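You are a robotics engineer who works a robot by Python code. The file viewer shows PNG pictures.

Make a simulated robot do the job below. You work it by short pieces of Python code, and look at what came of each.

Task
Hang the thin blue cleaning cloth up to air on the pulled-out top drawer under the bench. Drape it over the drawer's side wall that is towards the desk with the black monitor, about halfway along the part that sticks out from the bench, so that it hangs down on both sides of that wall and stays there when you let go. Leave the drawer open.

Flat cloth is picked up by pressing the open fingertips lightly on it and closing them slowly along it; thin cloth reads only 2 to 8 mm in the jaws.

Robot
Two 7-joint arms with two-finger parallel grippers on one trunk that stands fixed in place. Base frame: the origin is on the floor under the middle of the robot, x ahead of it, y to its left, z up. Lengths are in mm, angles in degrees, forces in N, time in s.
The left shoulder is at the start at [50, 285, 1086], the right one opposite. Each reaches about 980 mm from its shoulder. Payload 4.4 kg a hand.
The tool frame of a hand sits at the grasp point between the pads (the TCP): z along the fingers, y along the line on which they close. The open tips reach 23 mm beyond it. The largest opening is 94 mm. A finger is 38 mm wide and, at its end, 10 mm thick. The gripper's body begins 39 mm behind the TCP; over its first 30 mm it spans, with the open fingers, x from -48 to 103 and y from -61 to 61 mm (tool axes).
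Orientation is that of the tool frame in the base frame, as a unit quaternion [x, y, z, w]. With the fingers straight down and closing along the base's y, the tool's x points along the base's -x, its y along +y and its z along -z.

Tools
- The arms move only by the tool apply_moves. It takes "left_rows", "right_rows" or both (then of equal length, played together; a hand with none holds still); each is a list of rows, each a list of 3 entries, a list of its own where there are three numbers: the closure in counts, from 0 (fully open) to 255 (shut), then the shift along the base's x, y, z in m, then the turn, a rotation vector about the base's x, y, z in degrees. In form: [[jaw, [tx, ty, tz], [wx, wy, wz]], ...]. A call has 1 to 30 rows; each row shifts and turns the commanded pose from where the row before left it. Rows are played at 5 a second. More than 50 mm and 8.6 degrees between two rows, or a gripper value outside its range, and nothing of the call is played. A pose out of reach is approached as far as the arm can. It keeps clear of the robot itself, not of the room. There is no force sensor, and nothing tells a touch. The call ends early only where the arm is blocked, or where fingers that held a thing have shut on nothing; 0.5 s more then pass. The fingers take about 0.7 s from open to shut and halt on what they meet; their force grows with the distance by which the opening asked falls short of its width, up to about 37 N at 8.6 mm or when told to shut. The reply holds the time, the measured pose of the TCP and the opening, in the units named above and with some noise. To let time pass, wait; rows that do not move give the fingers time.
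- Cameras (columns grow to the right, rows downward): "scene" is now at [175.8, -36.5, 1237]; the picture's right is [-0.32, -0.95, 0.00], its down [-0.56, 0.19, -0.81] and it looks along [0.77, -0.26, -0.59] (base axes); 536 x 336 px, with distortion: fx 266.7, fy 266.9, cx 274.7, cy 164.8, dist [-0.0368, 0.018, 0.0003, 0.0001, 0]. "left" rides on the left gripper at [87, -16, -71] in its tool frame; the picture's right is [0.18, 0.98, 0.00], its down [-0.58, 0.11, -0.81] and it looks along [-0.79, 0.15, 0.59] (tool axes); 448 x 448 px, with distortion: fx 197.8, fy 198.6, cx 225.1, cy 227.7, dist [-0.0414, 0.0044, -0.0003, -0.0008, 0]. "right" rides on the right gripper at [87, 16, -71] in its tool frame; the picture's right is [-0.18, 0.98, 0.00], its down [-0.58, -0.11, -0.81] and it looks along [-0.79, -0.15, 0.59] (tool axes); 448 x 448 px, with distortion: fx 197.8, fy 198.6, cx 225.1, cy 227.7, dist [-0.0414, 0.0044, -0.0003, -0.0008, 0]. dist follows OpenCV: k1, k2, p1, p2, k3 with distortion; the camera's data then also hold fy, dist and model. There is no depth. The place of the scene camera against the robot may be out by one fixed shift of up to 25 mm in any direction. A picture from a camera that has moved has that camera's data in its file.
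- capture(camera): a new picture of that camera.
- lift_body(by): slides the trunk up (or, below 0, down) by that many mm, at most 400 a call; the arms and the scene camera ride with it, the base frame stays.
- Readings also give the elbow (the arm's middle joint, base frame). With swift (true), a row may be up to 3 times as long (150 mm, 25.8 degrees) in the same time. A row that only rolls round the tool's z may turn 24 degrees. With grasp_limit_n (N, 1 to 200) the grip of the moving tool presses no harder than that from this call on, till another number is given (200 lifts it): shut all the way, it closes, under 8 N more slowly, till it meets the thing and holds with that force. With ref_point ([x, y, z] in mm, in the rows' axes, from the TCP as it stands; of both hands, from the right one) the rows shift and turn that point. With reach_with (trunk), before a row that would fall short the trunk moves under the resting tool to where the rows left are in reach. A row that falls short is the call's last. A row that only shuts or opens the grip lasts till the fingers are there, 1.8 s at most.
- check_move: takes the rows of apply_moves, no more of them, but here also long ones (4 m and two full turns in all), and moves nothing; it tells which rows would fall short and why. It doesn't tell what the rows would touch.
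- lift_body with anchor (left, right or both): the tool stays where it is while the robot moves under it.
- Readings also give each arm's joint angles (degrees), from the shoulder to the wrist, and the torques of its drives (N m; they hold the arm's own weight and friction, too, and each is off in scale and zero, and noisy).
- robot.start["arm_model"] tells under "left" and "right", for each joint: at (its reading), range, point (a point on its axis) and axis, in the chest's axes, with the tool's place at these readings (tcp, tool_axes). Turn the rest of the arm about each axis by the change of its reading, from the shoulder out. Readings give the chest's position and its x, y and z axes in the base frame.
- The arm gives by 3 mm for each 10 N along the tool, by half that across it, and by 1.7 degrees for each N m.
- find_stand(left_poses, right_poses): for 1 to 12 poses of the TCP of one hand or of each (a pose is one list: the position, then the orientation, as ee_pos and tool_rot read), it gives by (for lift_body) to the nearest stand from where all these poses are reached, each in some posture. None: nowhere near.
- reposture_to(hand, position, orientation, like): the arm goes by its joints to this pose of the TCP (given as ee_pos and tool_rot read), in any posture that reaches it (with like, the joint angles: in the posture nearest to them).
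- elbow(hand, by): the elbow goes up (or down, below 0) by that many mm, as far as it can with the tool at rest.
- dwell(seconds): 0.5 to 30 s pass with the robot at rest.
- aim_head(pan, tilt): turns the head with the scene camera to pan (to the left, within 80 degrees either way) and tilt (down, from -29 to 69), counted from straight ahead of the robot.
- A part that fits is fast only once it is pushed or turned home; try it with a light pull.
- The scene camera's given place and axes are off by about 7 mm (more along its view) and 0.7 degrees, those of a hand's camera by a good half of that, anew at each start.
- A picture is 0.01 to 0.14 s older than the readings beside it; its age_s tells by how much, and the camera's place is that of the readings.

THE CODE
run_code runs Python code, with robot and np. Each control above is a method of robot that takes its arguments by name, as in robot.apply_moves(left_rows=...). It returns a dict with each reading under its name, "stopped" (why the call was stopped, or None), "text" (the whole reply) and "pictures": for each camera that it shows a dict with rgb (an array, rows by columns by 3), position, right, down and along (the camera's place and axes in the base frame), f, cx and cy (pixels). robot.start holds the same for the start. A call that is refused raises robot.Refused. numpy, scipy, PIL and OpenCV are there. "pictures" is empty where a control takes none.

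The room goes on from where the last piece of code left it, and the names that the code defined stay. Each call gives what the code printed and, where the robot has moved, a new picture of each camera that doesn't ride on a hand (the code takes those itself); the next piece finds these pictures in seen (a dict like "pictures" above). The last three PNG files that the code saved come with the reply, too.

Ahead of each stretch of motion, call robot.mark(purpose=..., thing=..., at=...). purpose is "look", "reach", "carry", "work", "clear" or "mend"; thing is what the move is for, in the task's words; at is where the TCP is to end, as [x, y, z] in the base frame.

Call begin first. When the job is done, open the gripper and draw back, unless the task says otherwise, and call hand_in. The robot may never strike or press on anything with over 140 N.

Request:
begin()

```text
The code runs in /workdir/runs/start0.
time: 0.0
left_ee_pos: [684.3, 180.8, 1065.6]
left_tool_rot: [-0.001, 1.0, 0.0, 0.0]
left_gripper_width: 94.1
left_joint angles: [84.9, 25.1, -61.0, 78.9, 79.5, -115.2, 50.3]
left_joint torques: [32.8, 1.6, 10.53, 1.91, -0.03, 0.14, 0.16]
left_elbow: [439.0, 445.5, 1062.7]
right_ee_pos: [606.4, -366.5, 1079.7]
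right_tool_rot: [0.0, 1.0, 0.0, 0.0]
right_gripper_width: 94.0
right_joint angles: [85.2, 50.7, -61.2, 95.1, -91.0, 115.2, -136.7]
right_joint torques: [23.27, 2.51, 8.02, 0.92, 0.06, -0.24, 0.14]
right_elbow: [327.7, -596.4, 1071.2]
trunk travel left (down, up): [-166.0, 398.0]
chest position: [-0.3, -0.3, 1087.0]
chest axes: [[1.0, 0.0004, 0.0], [-0.0004, 1.0, 0.0], [0.0, 0.0, 1.0]]
head pan, tilt: [-18.7, 36.0]
at 0 s; pictures: scene
```

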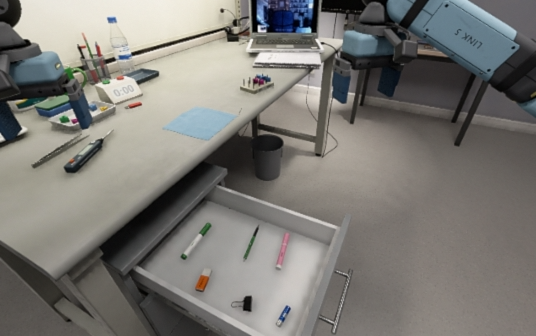

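```python
from PIL import Image
import cv2, os
print(robot.start.keys())
for k,v in robot.start.items():
    if k not in('pictures',): print(k, v)
def save(p,name,s=2):
    im=Image.fromarray(p['rgb']); im=im.resize((int(im.width*s),int(im.height*s)),Image.LANCZOS); im.save(name)
P={}
for c in ['scene','left','right']:
    r=robot.capture(camera=c); p=r['pictures'][c]; P[c]=p
    print({k:v for k,v in p.items() if k!='rgb'})
    save(p,c+'0.png',3 if c=='scene' else 2)
```

```text
dict_keys(['stopped', 'text', 'time', 'left_ee_pos', 'left_tool_rot', 'left_gripper_width', 'left_joint angles', 'left_joint torques', 'left_elbow', 'right_ee_pos', 'right_tool_rot', 'right_gripper_width', 'right_joint angles', 'right_joint torques', 'right_elbow', 'trunk travel left (down, up)', 'chest position', 'chest axes', 'head pan, tilt', 'pictures', 'arm_model'])
stopped None
text time: 0.0
left_ee_pos: [684.3, 180.8, 1065.6]
left_tool_rot: [-0.001, 1.0, 0.0, 0.0]
left_gripper_width: 94.1
left_joint angles: [84.9, 25.1, -61.0, 78.9, 79.5, -115.2, 50.3]
left_joint torques: [32.8, 1.6, 10.53, 1.91, -0.03, 0.14, 0.16]
left_elbow: [439.0, 445.5, 1062.7]
right_ee_pos: [606.4, -366.5, 1079.7]
right_tool_rot: [0.0, 1.0, 0.0, 0.0]
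right_gripper_width: 94.0
right_joint angles: [85.2, 50.7, -61.2, 95.1, -91.0, 115.2, -136.7]
right_joint torques: [23.27, 2.51, 8.02, 0.92, 0.06, -0.24, 0.14]
right_elbow: [327.7, -596.4, 1071.2]
trunk travel left (down, up): [-166.0, 398.0]
chest position: [-0.3, -0.3, 1087.0]
chest axes: [[1.0, 0.0004, 0.0], [-0.0004, 1.0, 0.0], [0.0, 0.0, 1.0]]
head pan, tilt: [-18.7, 36.0]
time 0.0
left_ee_pos [684.3, 180.8, 1065.6]
left_tool_rot [-0.001, 1.0, 0.0, 0.0]
left_gripper_width 94.1
left_joint angles [84.9, 25.1, -61.0, 78.9, 79.5, -115.2, 50.3]
left_joint torques [32.8, 1.6, 10.53, 1.91, -0.03, 0.14, 0.16]
left_elbow [439.0, 445.5, 1062.7]
right_ee_pos [606.4, -366.5, 1079.7]
right_tool_rot [0.0, 1.0, 0.0, 0.0]
right_gripper_width 94.0
right_joint angles [85.2, 50.7, -61.2, 95.1, -91.0, 115.2, -136.7]
right_joint torques [23.27, 2.51, 8.02, 0.92, 0.06, -0.24, 0.14]
right_elbow [327.7, -596.4, 1071.2]
trunk travel left (down, up) [-166.0, 398.0]
chest position [-0.3, -0.3, 1087.0]
chest axes [[1.0, 0.0004, 0.0], [-0.0004, 1.0, 0.0], [0.0, 0.0, 1.0]]
head pan, tilt [-18.7, 36.0]
arm_model {'left': {'at': [84.86, 25.1, -61.04, 78.95, 79.46, -115.17, 50.34], 'range': [[-66.0, 170.0], [-23.0, 147.0], [-147.0, 147.0], [2.0, 144.0], [-164.0, 164.0], [-115.0, 115.0], [-172.0, 172.0]], 'point': [[50.0, 209.4, 0.0], [50.0, 285.0, 0.0], [163.6, 338.4, -10.2], [437.1, 447.3, -25.1], [527.2, 369.5, 26.0], [684.5, 180.1, 141.7], [684.5, 180.1, 86.7]], 'axis': [[0.0, -1.0, 0.0], [0.0896, 0.0, 0.996], [-0.902, -0.4241, 0.0811], [0.1262, -0.4385, -0.8898], [-0.5783, 0.6963, -0.4251], [-0.7694, -0.6388, 0.0001], [0.0002, 0.0, 1.0]], 'slides': [False, False, False, False, False, False, False], 'tcp': [684.5, 180.1, -20.3], 'tool_axes': [[-1.0, -0.0008, 0.0002], [-0.0008, 1.0, 0.0], [-0.0002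, 0.0, -1.0]]}, 'right': {'at': [85.16, 50.73, -61.24, 95.07, -91.0, 115.16, -136.67], 'range': [[-66.0, 170.0], [-23.0, 147.0], [-147.0, 147.0], [2.0, 144.0], [-164.0, 164.0], [-115.0, 115.0], [-172.0, 172.0]], 'point': [[50.0, -209.4, 0.0], [50.0, -285.0, 0.0], [129.5, -382.5, -6.7], [329.3, -599.0, -14.0], [427.3, -534.0, 40.1], [606.4, -365.0, 155.8], [606.4, -365.0, 100.8]], 'axis': [[0.0, -1.0, 0.0], [-0.0844, 0.0, -0.9964], [0.6308, -0.7741, -0.0534], [-0.2972, -0.3046, 0.9049], [0.6582, 0.6212, 0.4253], [-0.6864, 0.7272, 0.0], [0.0001, 0.0001, -1.0]], 'slides': [False, False, False, False, False, False, False], 'tcp': [606.4, -365.0, -6.2], 'tool_axes': [[-1.0, -0.0003, -0.0001], [-0.0003, 1.0, 0.0001], [0.0001, 0.0001, -1.0]]}}
{'position': array([ 175.8,  -36.5, 1237. ]), 'right': array([-0.3194, -0.9476,  0.    ]), 'down': array([-0.5565,  0.1876, -0.8094]), 'along': array([ 0.767 , -0.2585, -0.5872]), 'f': 266.7, 'cx': 274.7, 'cy': 164.8, 'fy': 266.9, 'dist': array([-0.0368,  0.018 ,  0.0003,  0.0001,  0.    ]), 'model': 'radial', 'age_s': 0.08}
{'position': array([ 597.5,  164.1, 1137.1]), 'right': array([-1.857e-01,  9.826e-01, -8.000e-04]), 'down': array([0.5818, 0.1107, 0.8058]), 'along': array([ 0.7918,  0.1491, -0.5922]), 'f': 197.8, 'cx': 225.1, 'cy': 227.7, 'fy': 198.6, 'dist': array([-0.0414,  0.0044, -0.0003, -0.0008,  0.    ]), 'model': 'radial', 'age_s': 0.08}
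{'position': array([ 520.5, -347.8, 1152.3]), 'right': array([0.1838, 0.9829, 0.002 ]), 'down': array([ 0.5826, -0.1106,  0.8052]), 'along': array([ 0.7917, -0.1468, -0.593 ]), 'f': 197.8, 'cx': 225.1, 'cy': 227.7, 'fy': 198.6, 'dist': array([-0.0414,  0.0044, -0.0003, -0.0008,  0.    ]), 'model': 'radial', 'age_s': 0.072}
at 0 s; pictures: scene0.png, left0.png, right0.png
```

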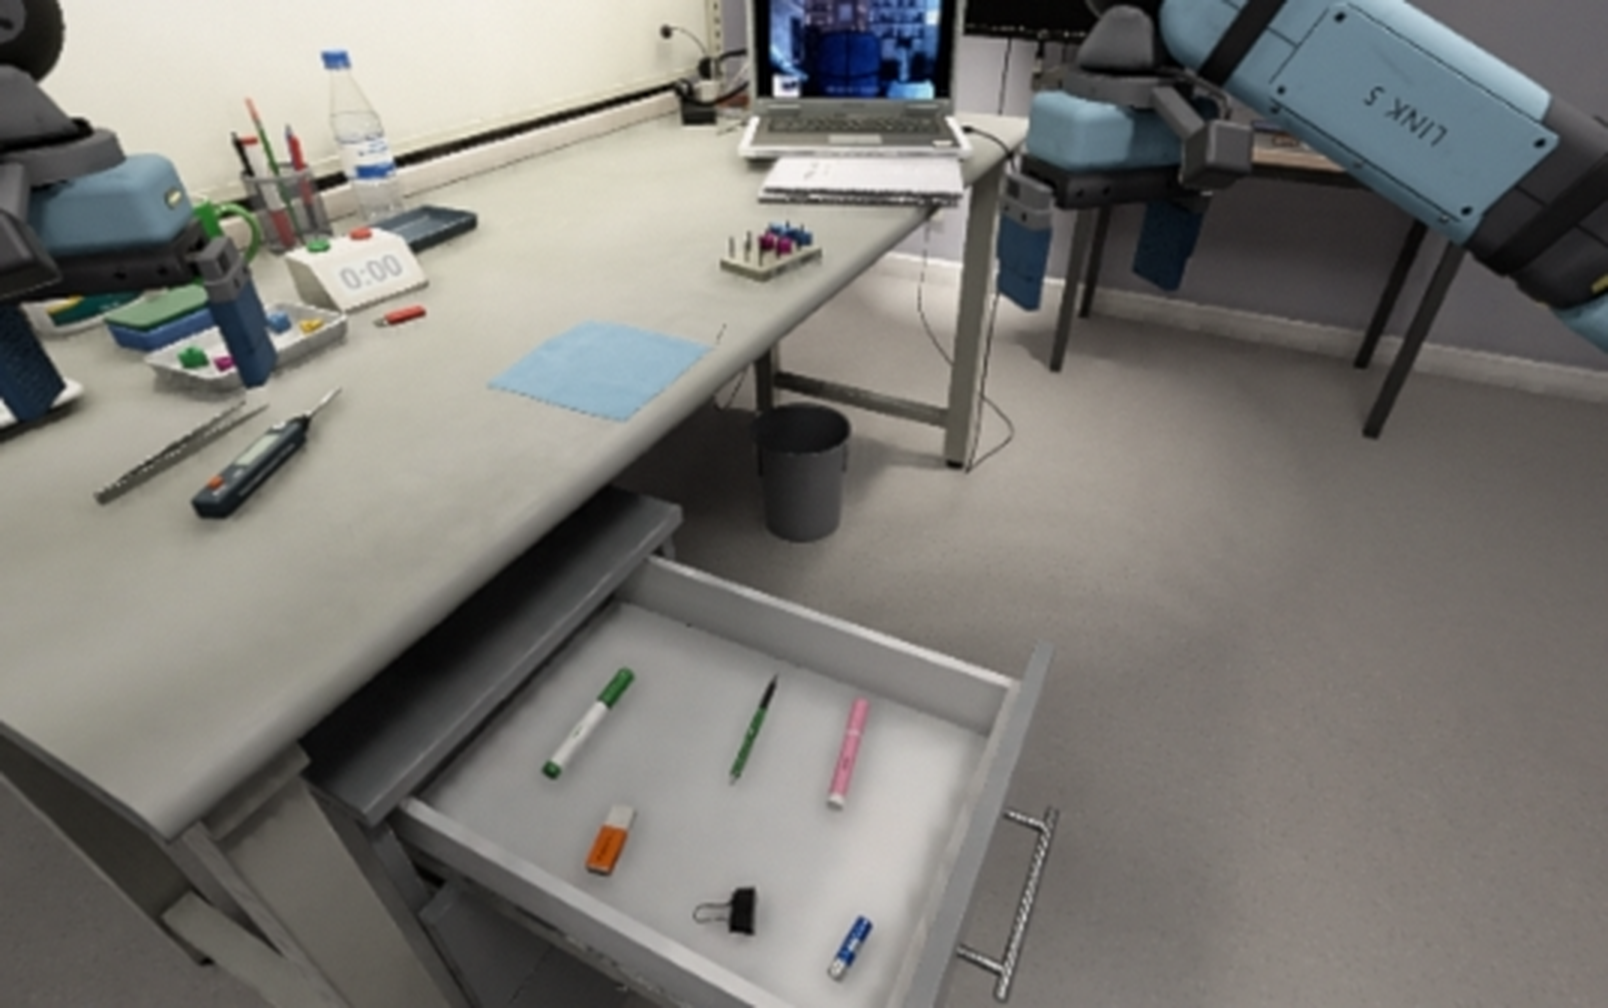

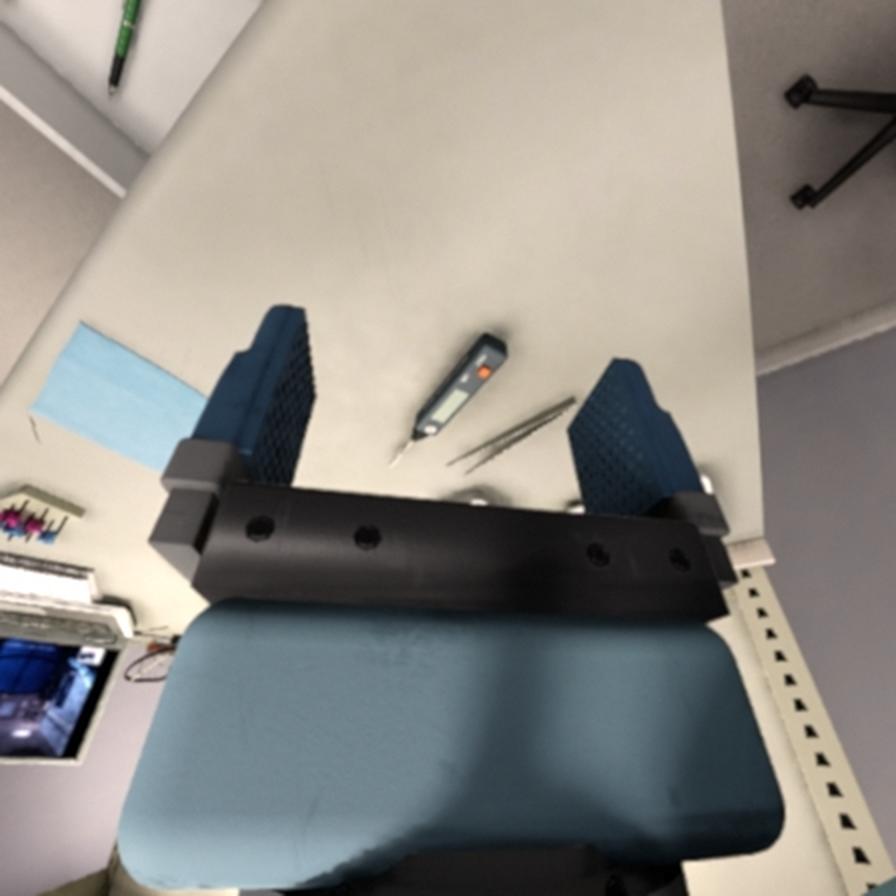

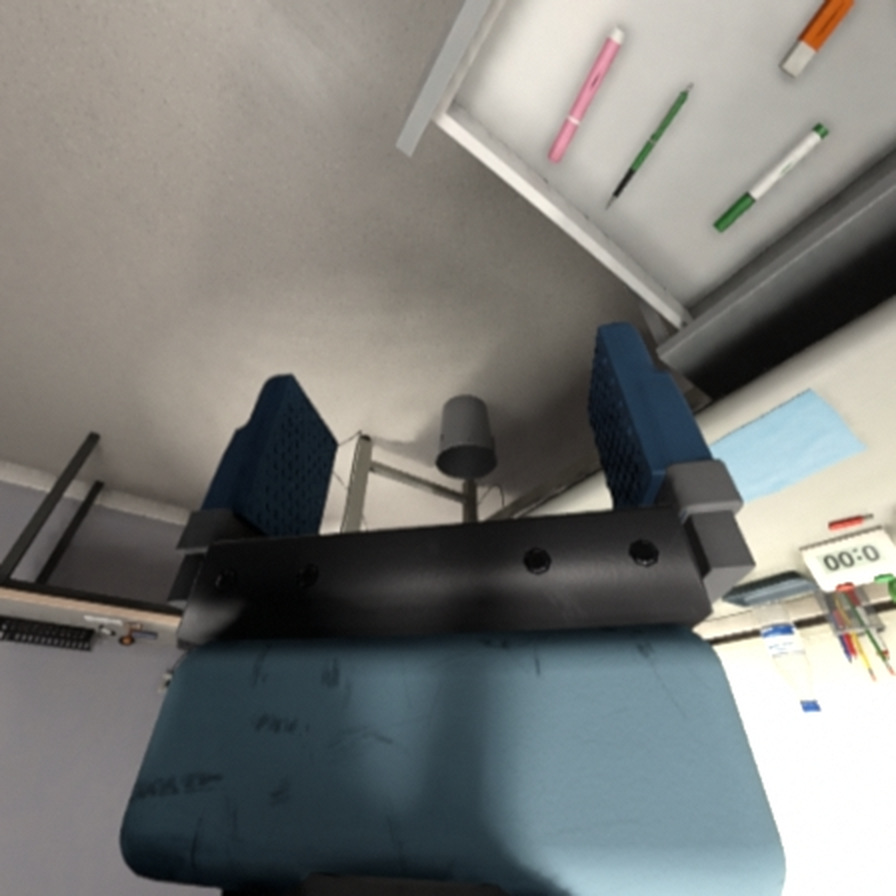

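```python
def ray(p,u,v):
    K=np.array([[p['f'],0,p['cx']],[0,p['fy'],p['cy']],[0,0,1.]])
    x,y=cv2.undistortPoints(np.array([[[u,v]]],float),K,np.array(p['dist']))[0,0]
    d=np.array(p['along'])+x*np.array(p['right'])+y*np.array(p['down'])
    return np.array(p['position'],float),d/np.linalg.norm(d)
def proj(p,X):
    X=np.atleast_2d(np.array(X,float))-p['position']
    R=np.array([p['right'],p['down'],p['along']])
    K=np.array([[p['f'],0,p['cx']],[0,p['fy'],p['cy']],[0,0,1.]])
    return cv2.projectPoints(X@R.T,np.zeros(3),np.zeros(3),K,np.array(p['dist']))[0][:,0]
def tri(*rs):
    A=np.zeros((3,3));b=np.zeros(3)
    for o,d in rs:
        M=np.eye(3)-np.outer(d,d);A+=M;b+=M@o
    X=np.linalg.solve(A,b)
    return X.round(1),[round(float(np.linalg.norm(np.cross(X-o,d))),1) for o,d in rs]
def onz(p,u,v,z):
    o,d=ray(p,u,v);return (o+d*(z-o[2])/d[2]).round(1)
from PIL import ImageDraw
def crop(p,box,name,s=8,step=10):
    im=Image.fromarray(p['rgb']).crop(box);im=im.resize((im.width*s,im.height*s),Image.BICUBIC)
    d=ImageDraw.Draw(im)
    for u in range((box[0]//step+1)*step,box[2],step):
        x=(u-box[0]+.5)*s; d.line([x,0,x,8],fill='red'); d.text((x+2,8),str(u),fill='red')
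        for v in range((box[1]//step+1)*step,box[3],step):
            y=(v-box[1]+.5)*s; d.ellipse([x-1,y-1,x+1,y+1],fill='red')
    for v in range((box[1]//step+1)*step,box[3],step):
        y=(v-box[1]+.5)*s; d.line([0,y,8,y],fill='red'); d.text((10,y-4),str(v),fill='red')
    im.save(name)
crop(P['scene'],(150,90,370,250),'a.png',6)
crop(P['right'],(190,0,448,260),'b.png',5)
crop(P['left'],(0,0,130,250),'c.png',5)
```

```text
at 0 s; pictures: a.png, b.png, c.png
```

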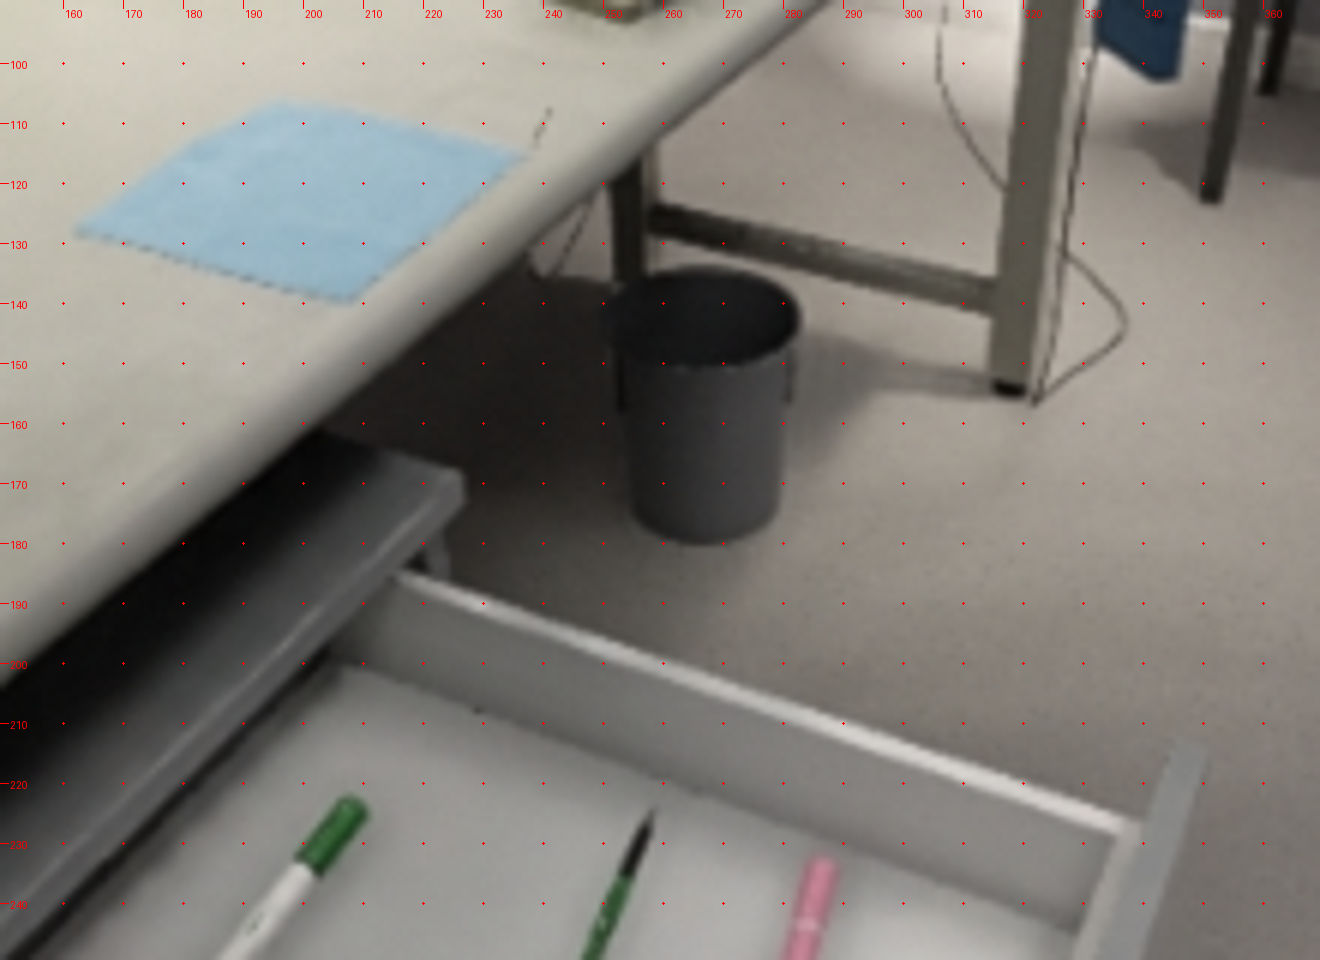

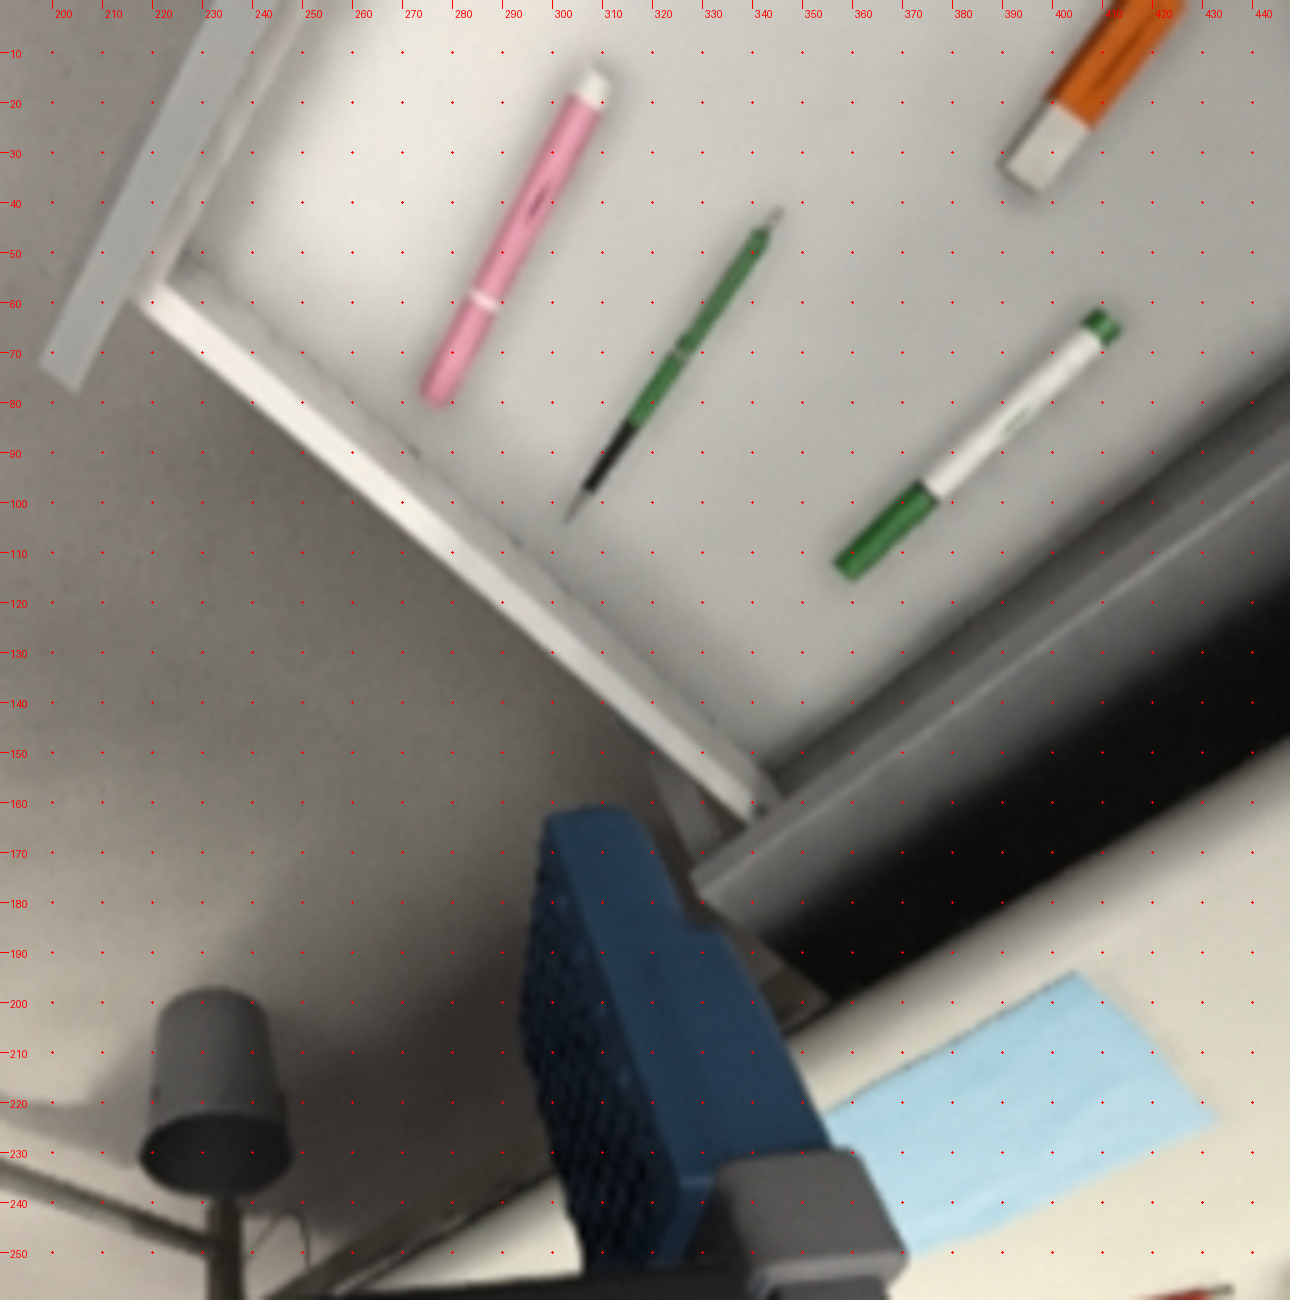

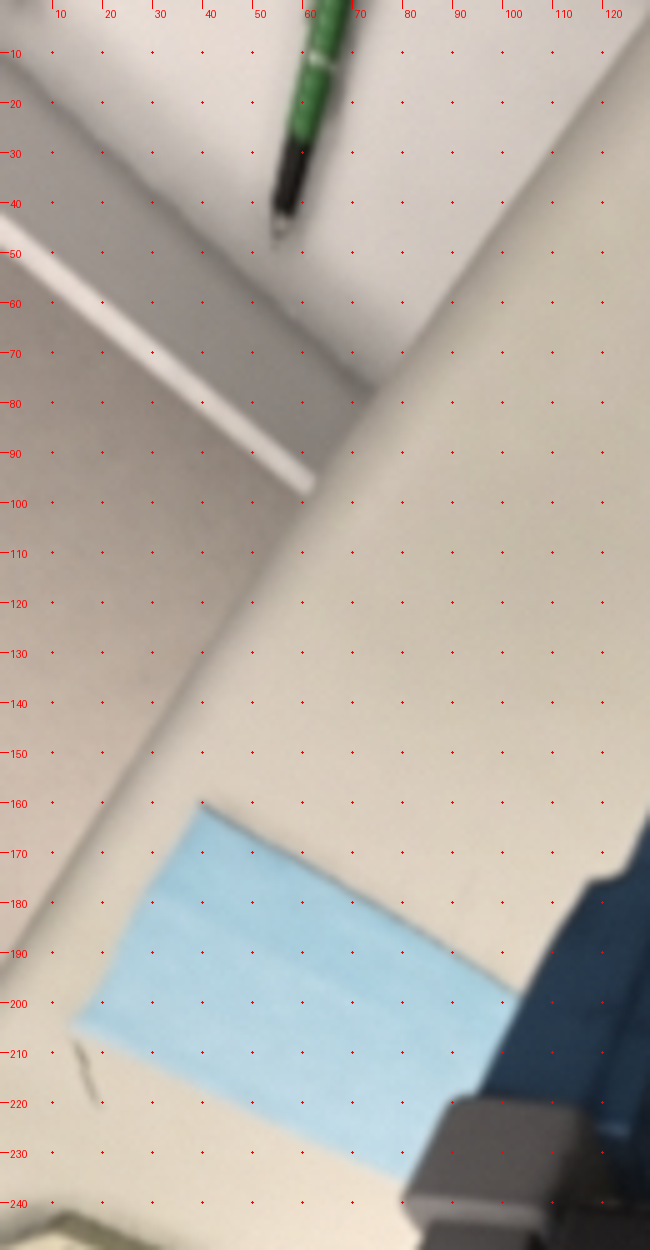

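```python
S,L,R_=P['scene'],P['left'],P['right']
print('B',tri(ray(S,207.5,140.3),ray(R_,404.5,193.5),ray(L,39.5,160)))
print('B LR',tri(ray(R_,404.5,193.5),ray(L,39.5,160)))
print('A',tri(ray(S,161,128),ray(R_,433.5,223.5)))
print('C',tri(ray(S,238,115.5),ray(L,13.5,204.5)))
print('pen tip',tri(ray(S,258.5,224),ray(R_,303,104),ray(L,55.3,47.5)), tri(ray(R_,303,104),ray(L,55.3,47.5)))
print('pen b/g',tri(ray(S,254,235.5),ray(R_,316,84.5),ray(L,60,27.5)), tri(ray(R_,316,84.5),ray(L,60,27.5)))
print('wall front',tri(ray(S,336,227.5),ray(R_,220.5,58.5)))
print('front corner',tri(ray(S,345.5,212.3),ray(R_,205,78)),tri(ray(S,351,214),ray(R_,197.5,72.5)))
print('cab corner',tri(ray(S,226,168),ray(R_,329,178)))
print('red usb',tri(ray(S,141.3,103.7),ray(R_,414,262.5)))
for z in (850,860,870):
  print(z,[onz(S,*c,z) for c in [(161,128),(207.5,140.3),(238,115.5),(194.5,106)]])
```

```text
B (array([813.5, -68.1, 888.1]), [14.2, 10.8, 6.3])
B LR (array([814.1, -72.3, 896. ]), [4.4, 4.4])
A (array([942.9,  60.1, 878. ]), [11.0, 11.0])
C (array([ 919.3, -170.3,  889.3]), [7.6, 7.6])
pen tip (array([ 767. , -181.5,  570.1]), [12.3, 13.0, 7.3]) (array([ 767.2, -182.9,  584. ]), [7.2, 7.2])
pen b/g (array([ 726.9, -154.8,  570.1]), [13.1, 11.2, 7.7]) (array([ 727.9, -156.3,  585.5]), [4.7, 4.7])
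wall front (array([ 632.2, -381.6,  610.8]), [5.0, 5.0])
front corner (array([ 652. , -419.9,  644. ]), [5.4, 5.4]) (array([ 639.9, -432.6,  643.7]), [4.7, 4.7])
cab corner (array([ 952.7, -112.1,  678.7]), [7.2, 7.2])
red usb (array([1149.1,  126.3,  881.4]), [11.9, 11.9])
850 [array([975.8,  63.2, 850. ]), array([854.4, -63.9, 850. ]), array([ 984.6, -180.3,  850. ]), array([1111.9,  -49.4,  850. ])]
860 [array([955.1,  60.6, 860. ]), array([836.8, -63.2, 860. ]), array([ 963.7, -176.6,  860. ]), array([1087.7,  -49.1,  860. ])]
870 [array([934.4,  58. , 870. ]), array([819.3, -62.5, 870. ]), array([ 942.8, -172.9,  870. ]), array([1063.5,  -48.8,  870. ])]
at 0 s; pictures: none, as the robot has not moved
```

```python
def avg(cam,n=6):
    ps=[robot.capture(camera=cam)['pictures'][cam] for i in range(n)]
    p=dict(ps[0]); p['rgb']=np.mean([q['rgb'].astype(float) for q in ps],0).round().astype(np.uint8)
    for k in('position','right','down','along'): p[k]=np.mean([q[k] for q in ps],0)
    return p
S0,L0,R0=avg('scene'),avg('left'),avg('right')
for p in (S0,L0,R0): print(p['position'],p['along'])
def gam(p,g=0.6):
    q=dict(p); q['rgb']=((p['rgb']/255.)**g*255).astype(np.uint8); return q
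crop(gam(S0),(310,0,440,115),'a.png',10)
crop(gam(S0),(0,40,150,180),'b.png',9)
crop(gam(L0),(70,130,380,280),'c.png',5)
print(robot.capture(camera='scene')['text'])
```

```text
[ 175.8  -36.5 1237. ] [ 0.767  -0.2585 -0.5872]
[ 597.5  164.1 1137.1] [ 0.7918  0.1491 -0.5922]
[ 520.5 -347.8 1152.3] [ 0.7917 -0.1468 -0.593 ]
taken
at 0 s; pictures: a.png, b.png, c.png
```

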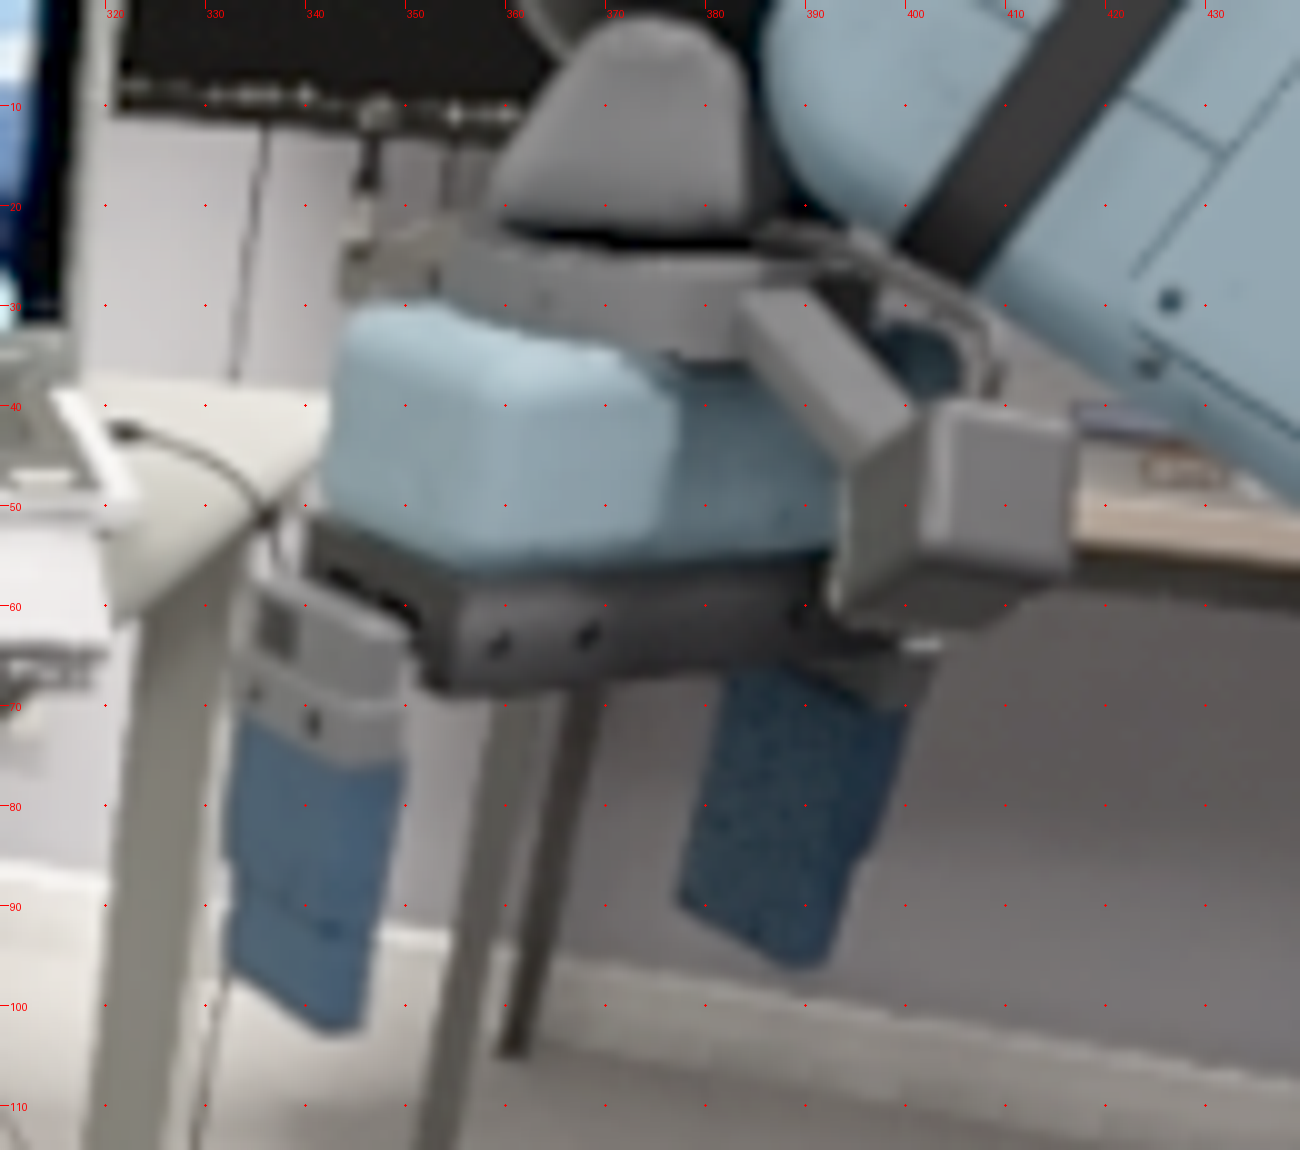

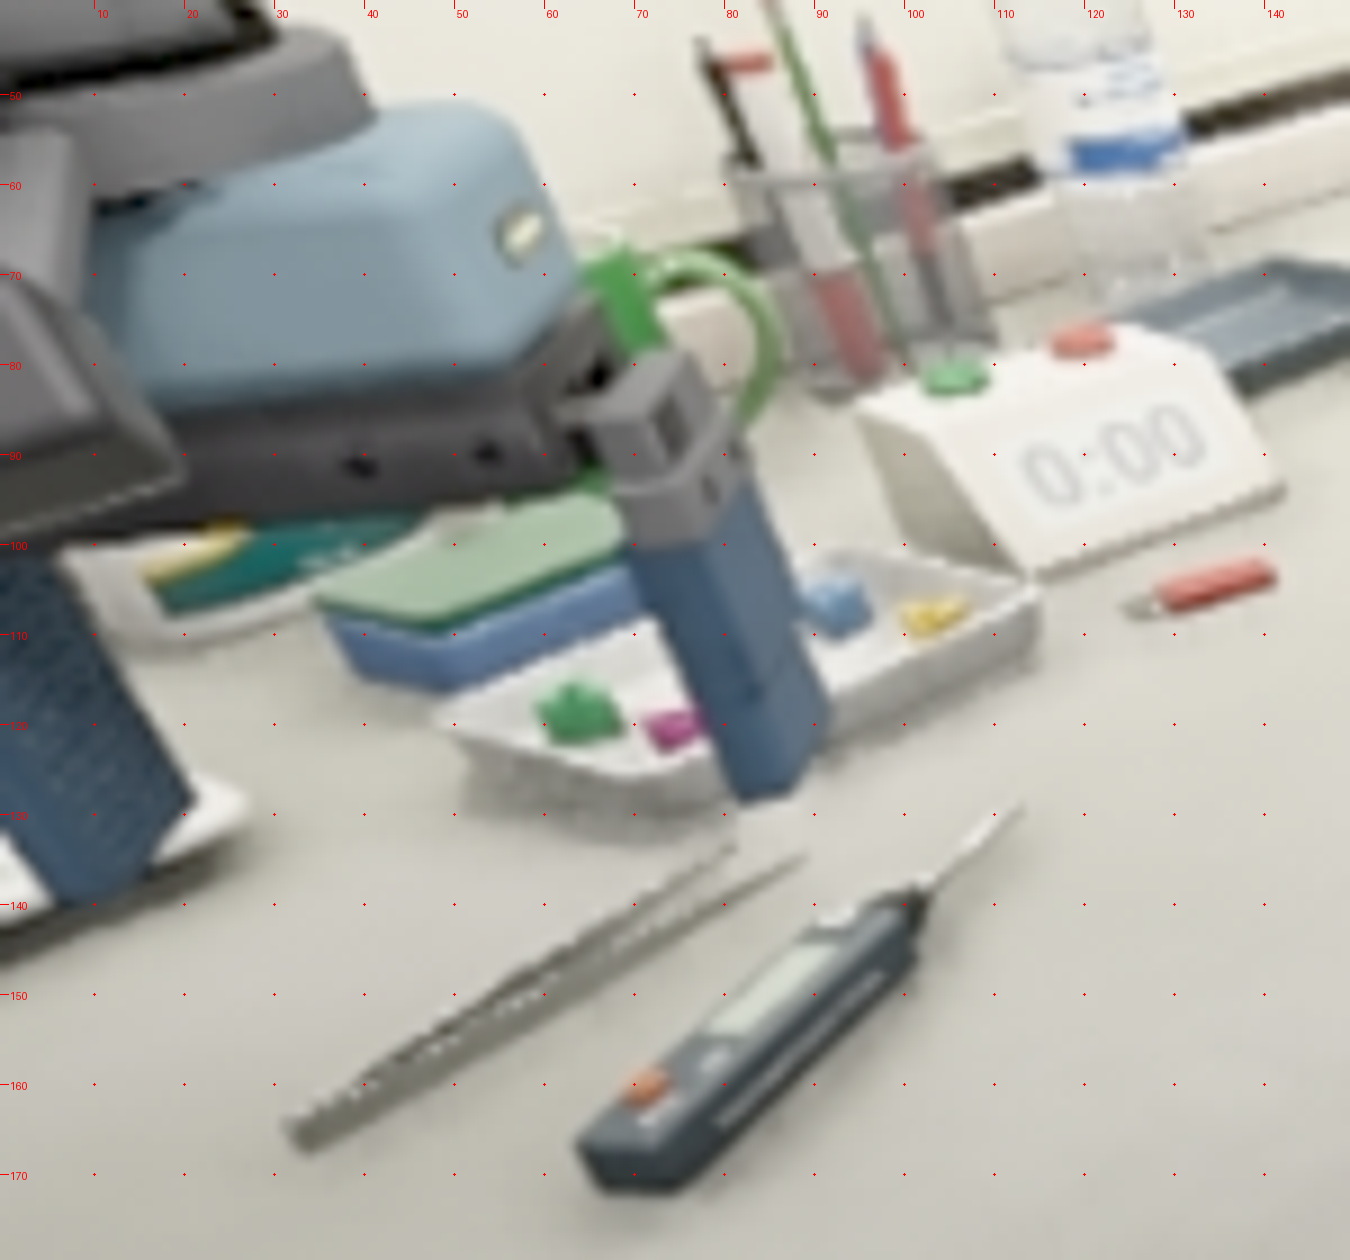

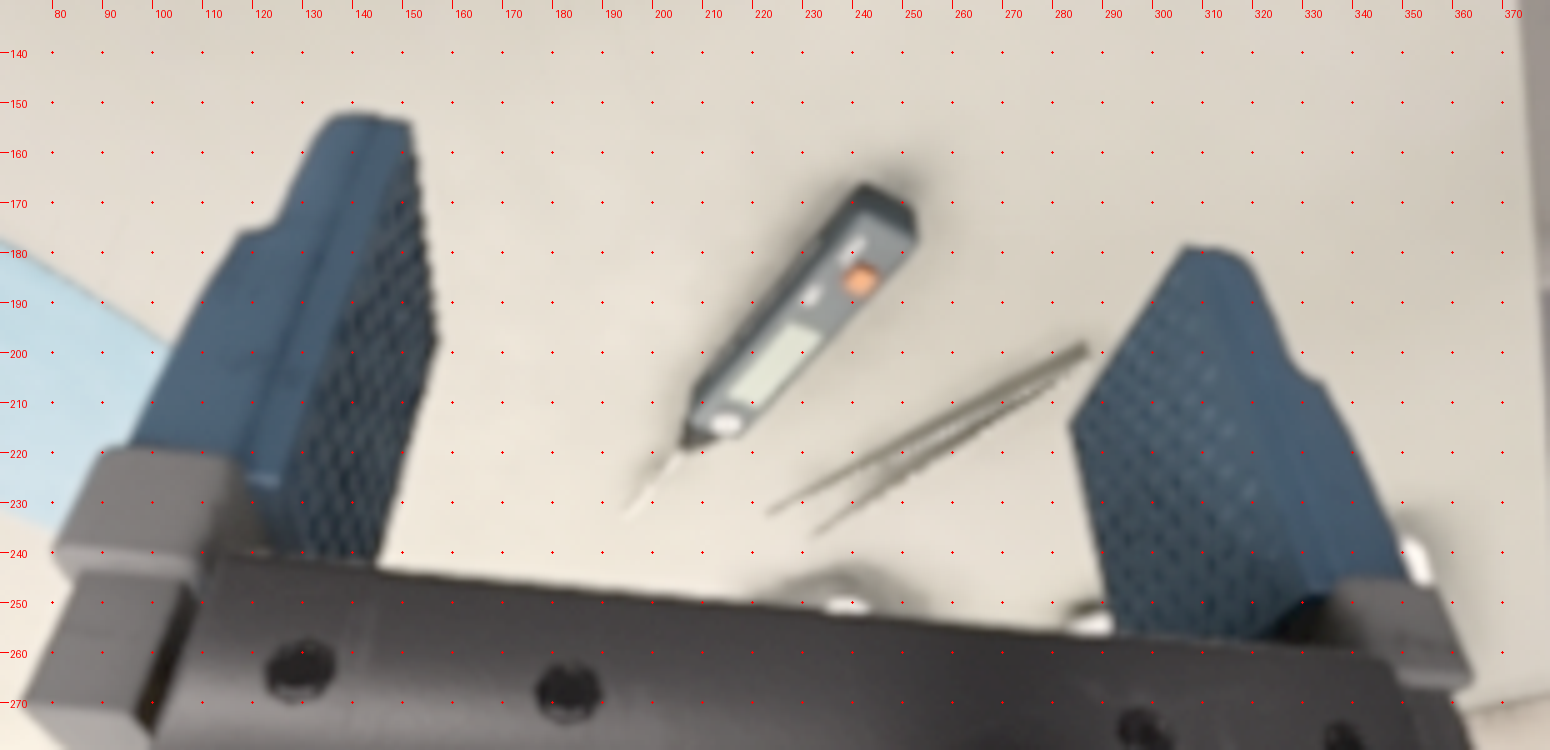

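```python
crop(gam(R0),(80,140,448,360),'a.png',4)
crop(S0,(120,200,370,336),'b.png',6)
crop(gam(R0),(0,200,130,350),'c.png',7)
from scipy.spatial.transform import Rotation as Rot
def T(pos,q): return np.array(pos,float),Rot.from_quat(q).as_matrix()
st=robot.start
TL0=T(st['left_ee_pos'],st['left_tool_rot']);TR0=T(st['right_ee_pos'],st['right_tool_rot'])
tips=np.array([[19,47,23],[-19,47,23],[19,-47,23],[-19,-47,23]],float)
for nm,(t,Rm),p in(('L',TL0,L0),('R',TR0,R0)):
    W=t+tips@Rm.T
    print(nm,proj(p,W).round(1).tolist(),proj(S0,W).round(1).tolist())
```

```text
L [[307.4, 178.6], [282.0, 217.6], [146.3, 153.0], [153.4, 201.6]] [[22.1, 124.2], [31.3, 114.5], [87.4, 115.8], [92.1, 107.1]]
R [[299.0, 151.2], [293.1, 200.0], [138.9, 177.0], [165.1, 216.3]] [[348.0, 91.7], [337.8, 85.1], [389.7, 86.4], [377.8, 80.3]]
at 0 s; pictures: a.png, b.png, c.png
```

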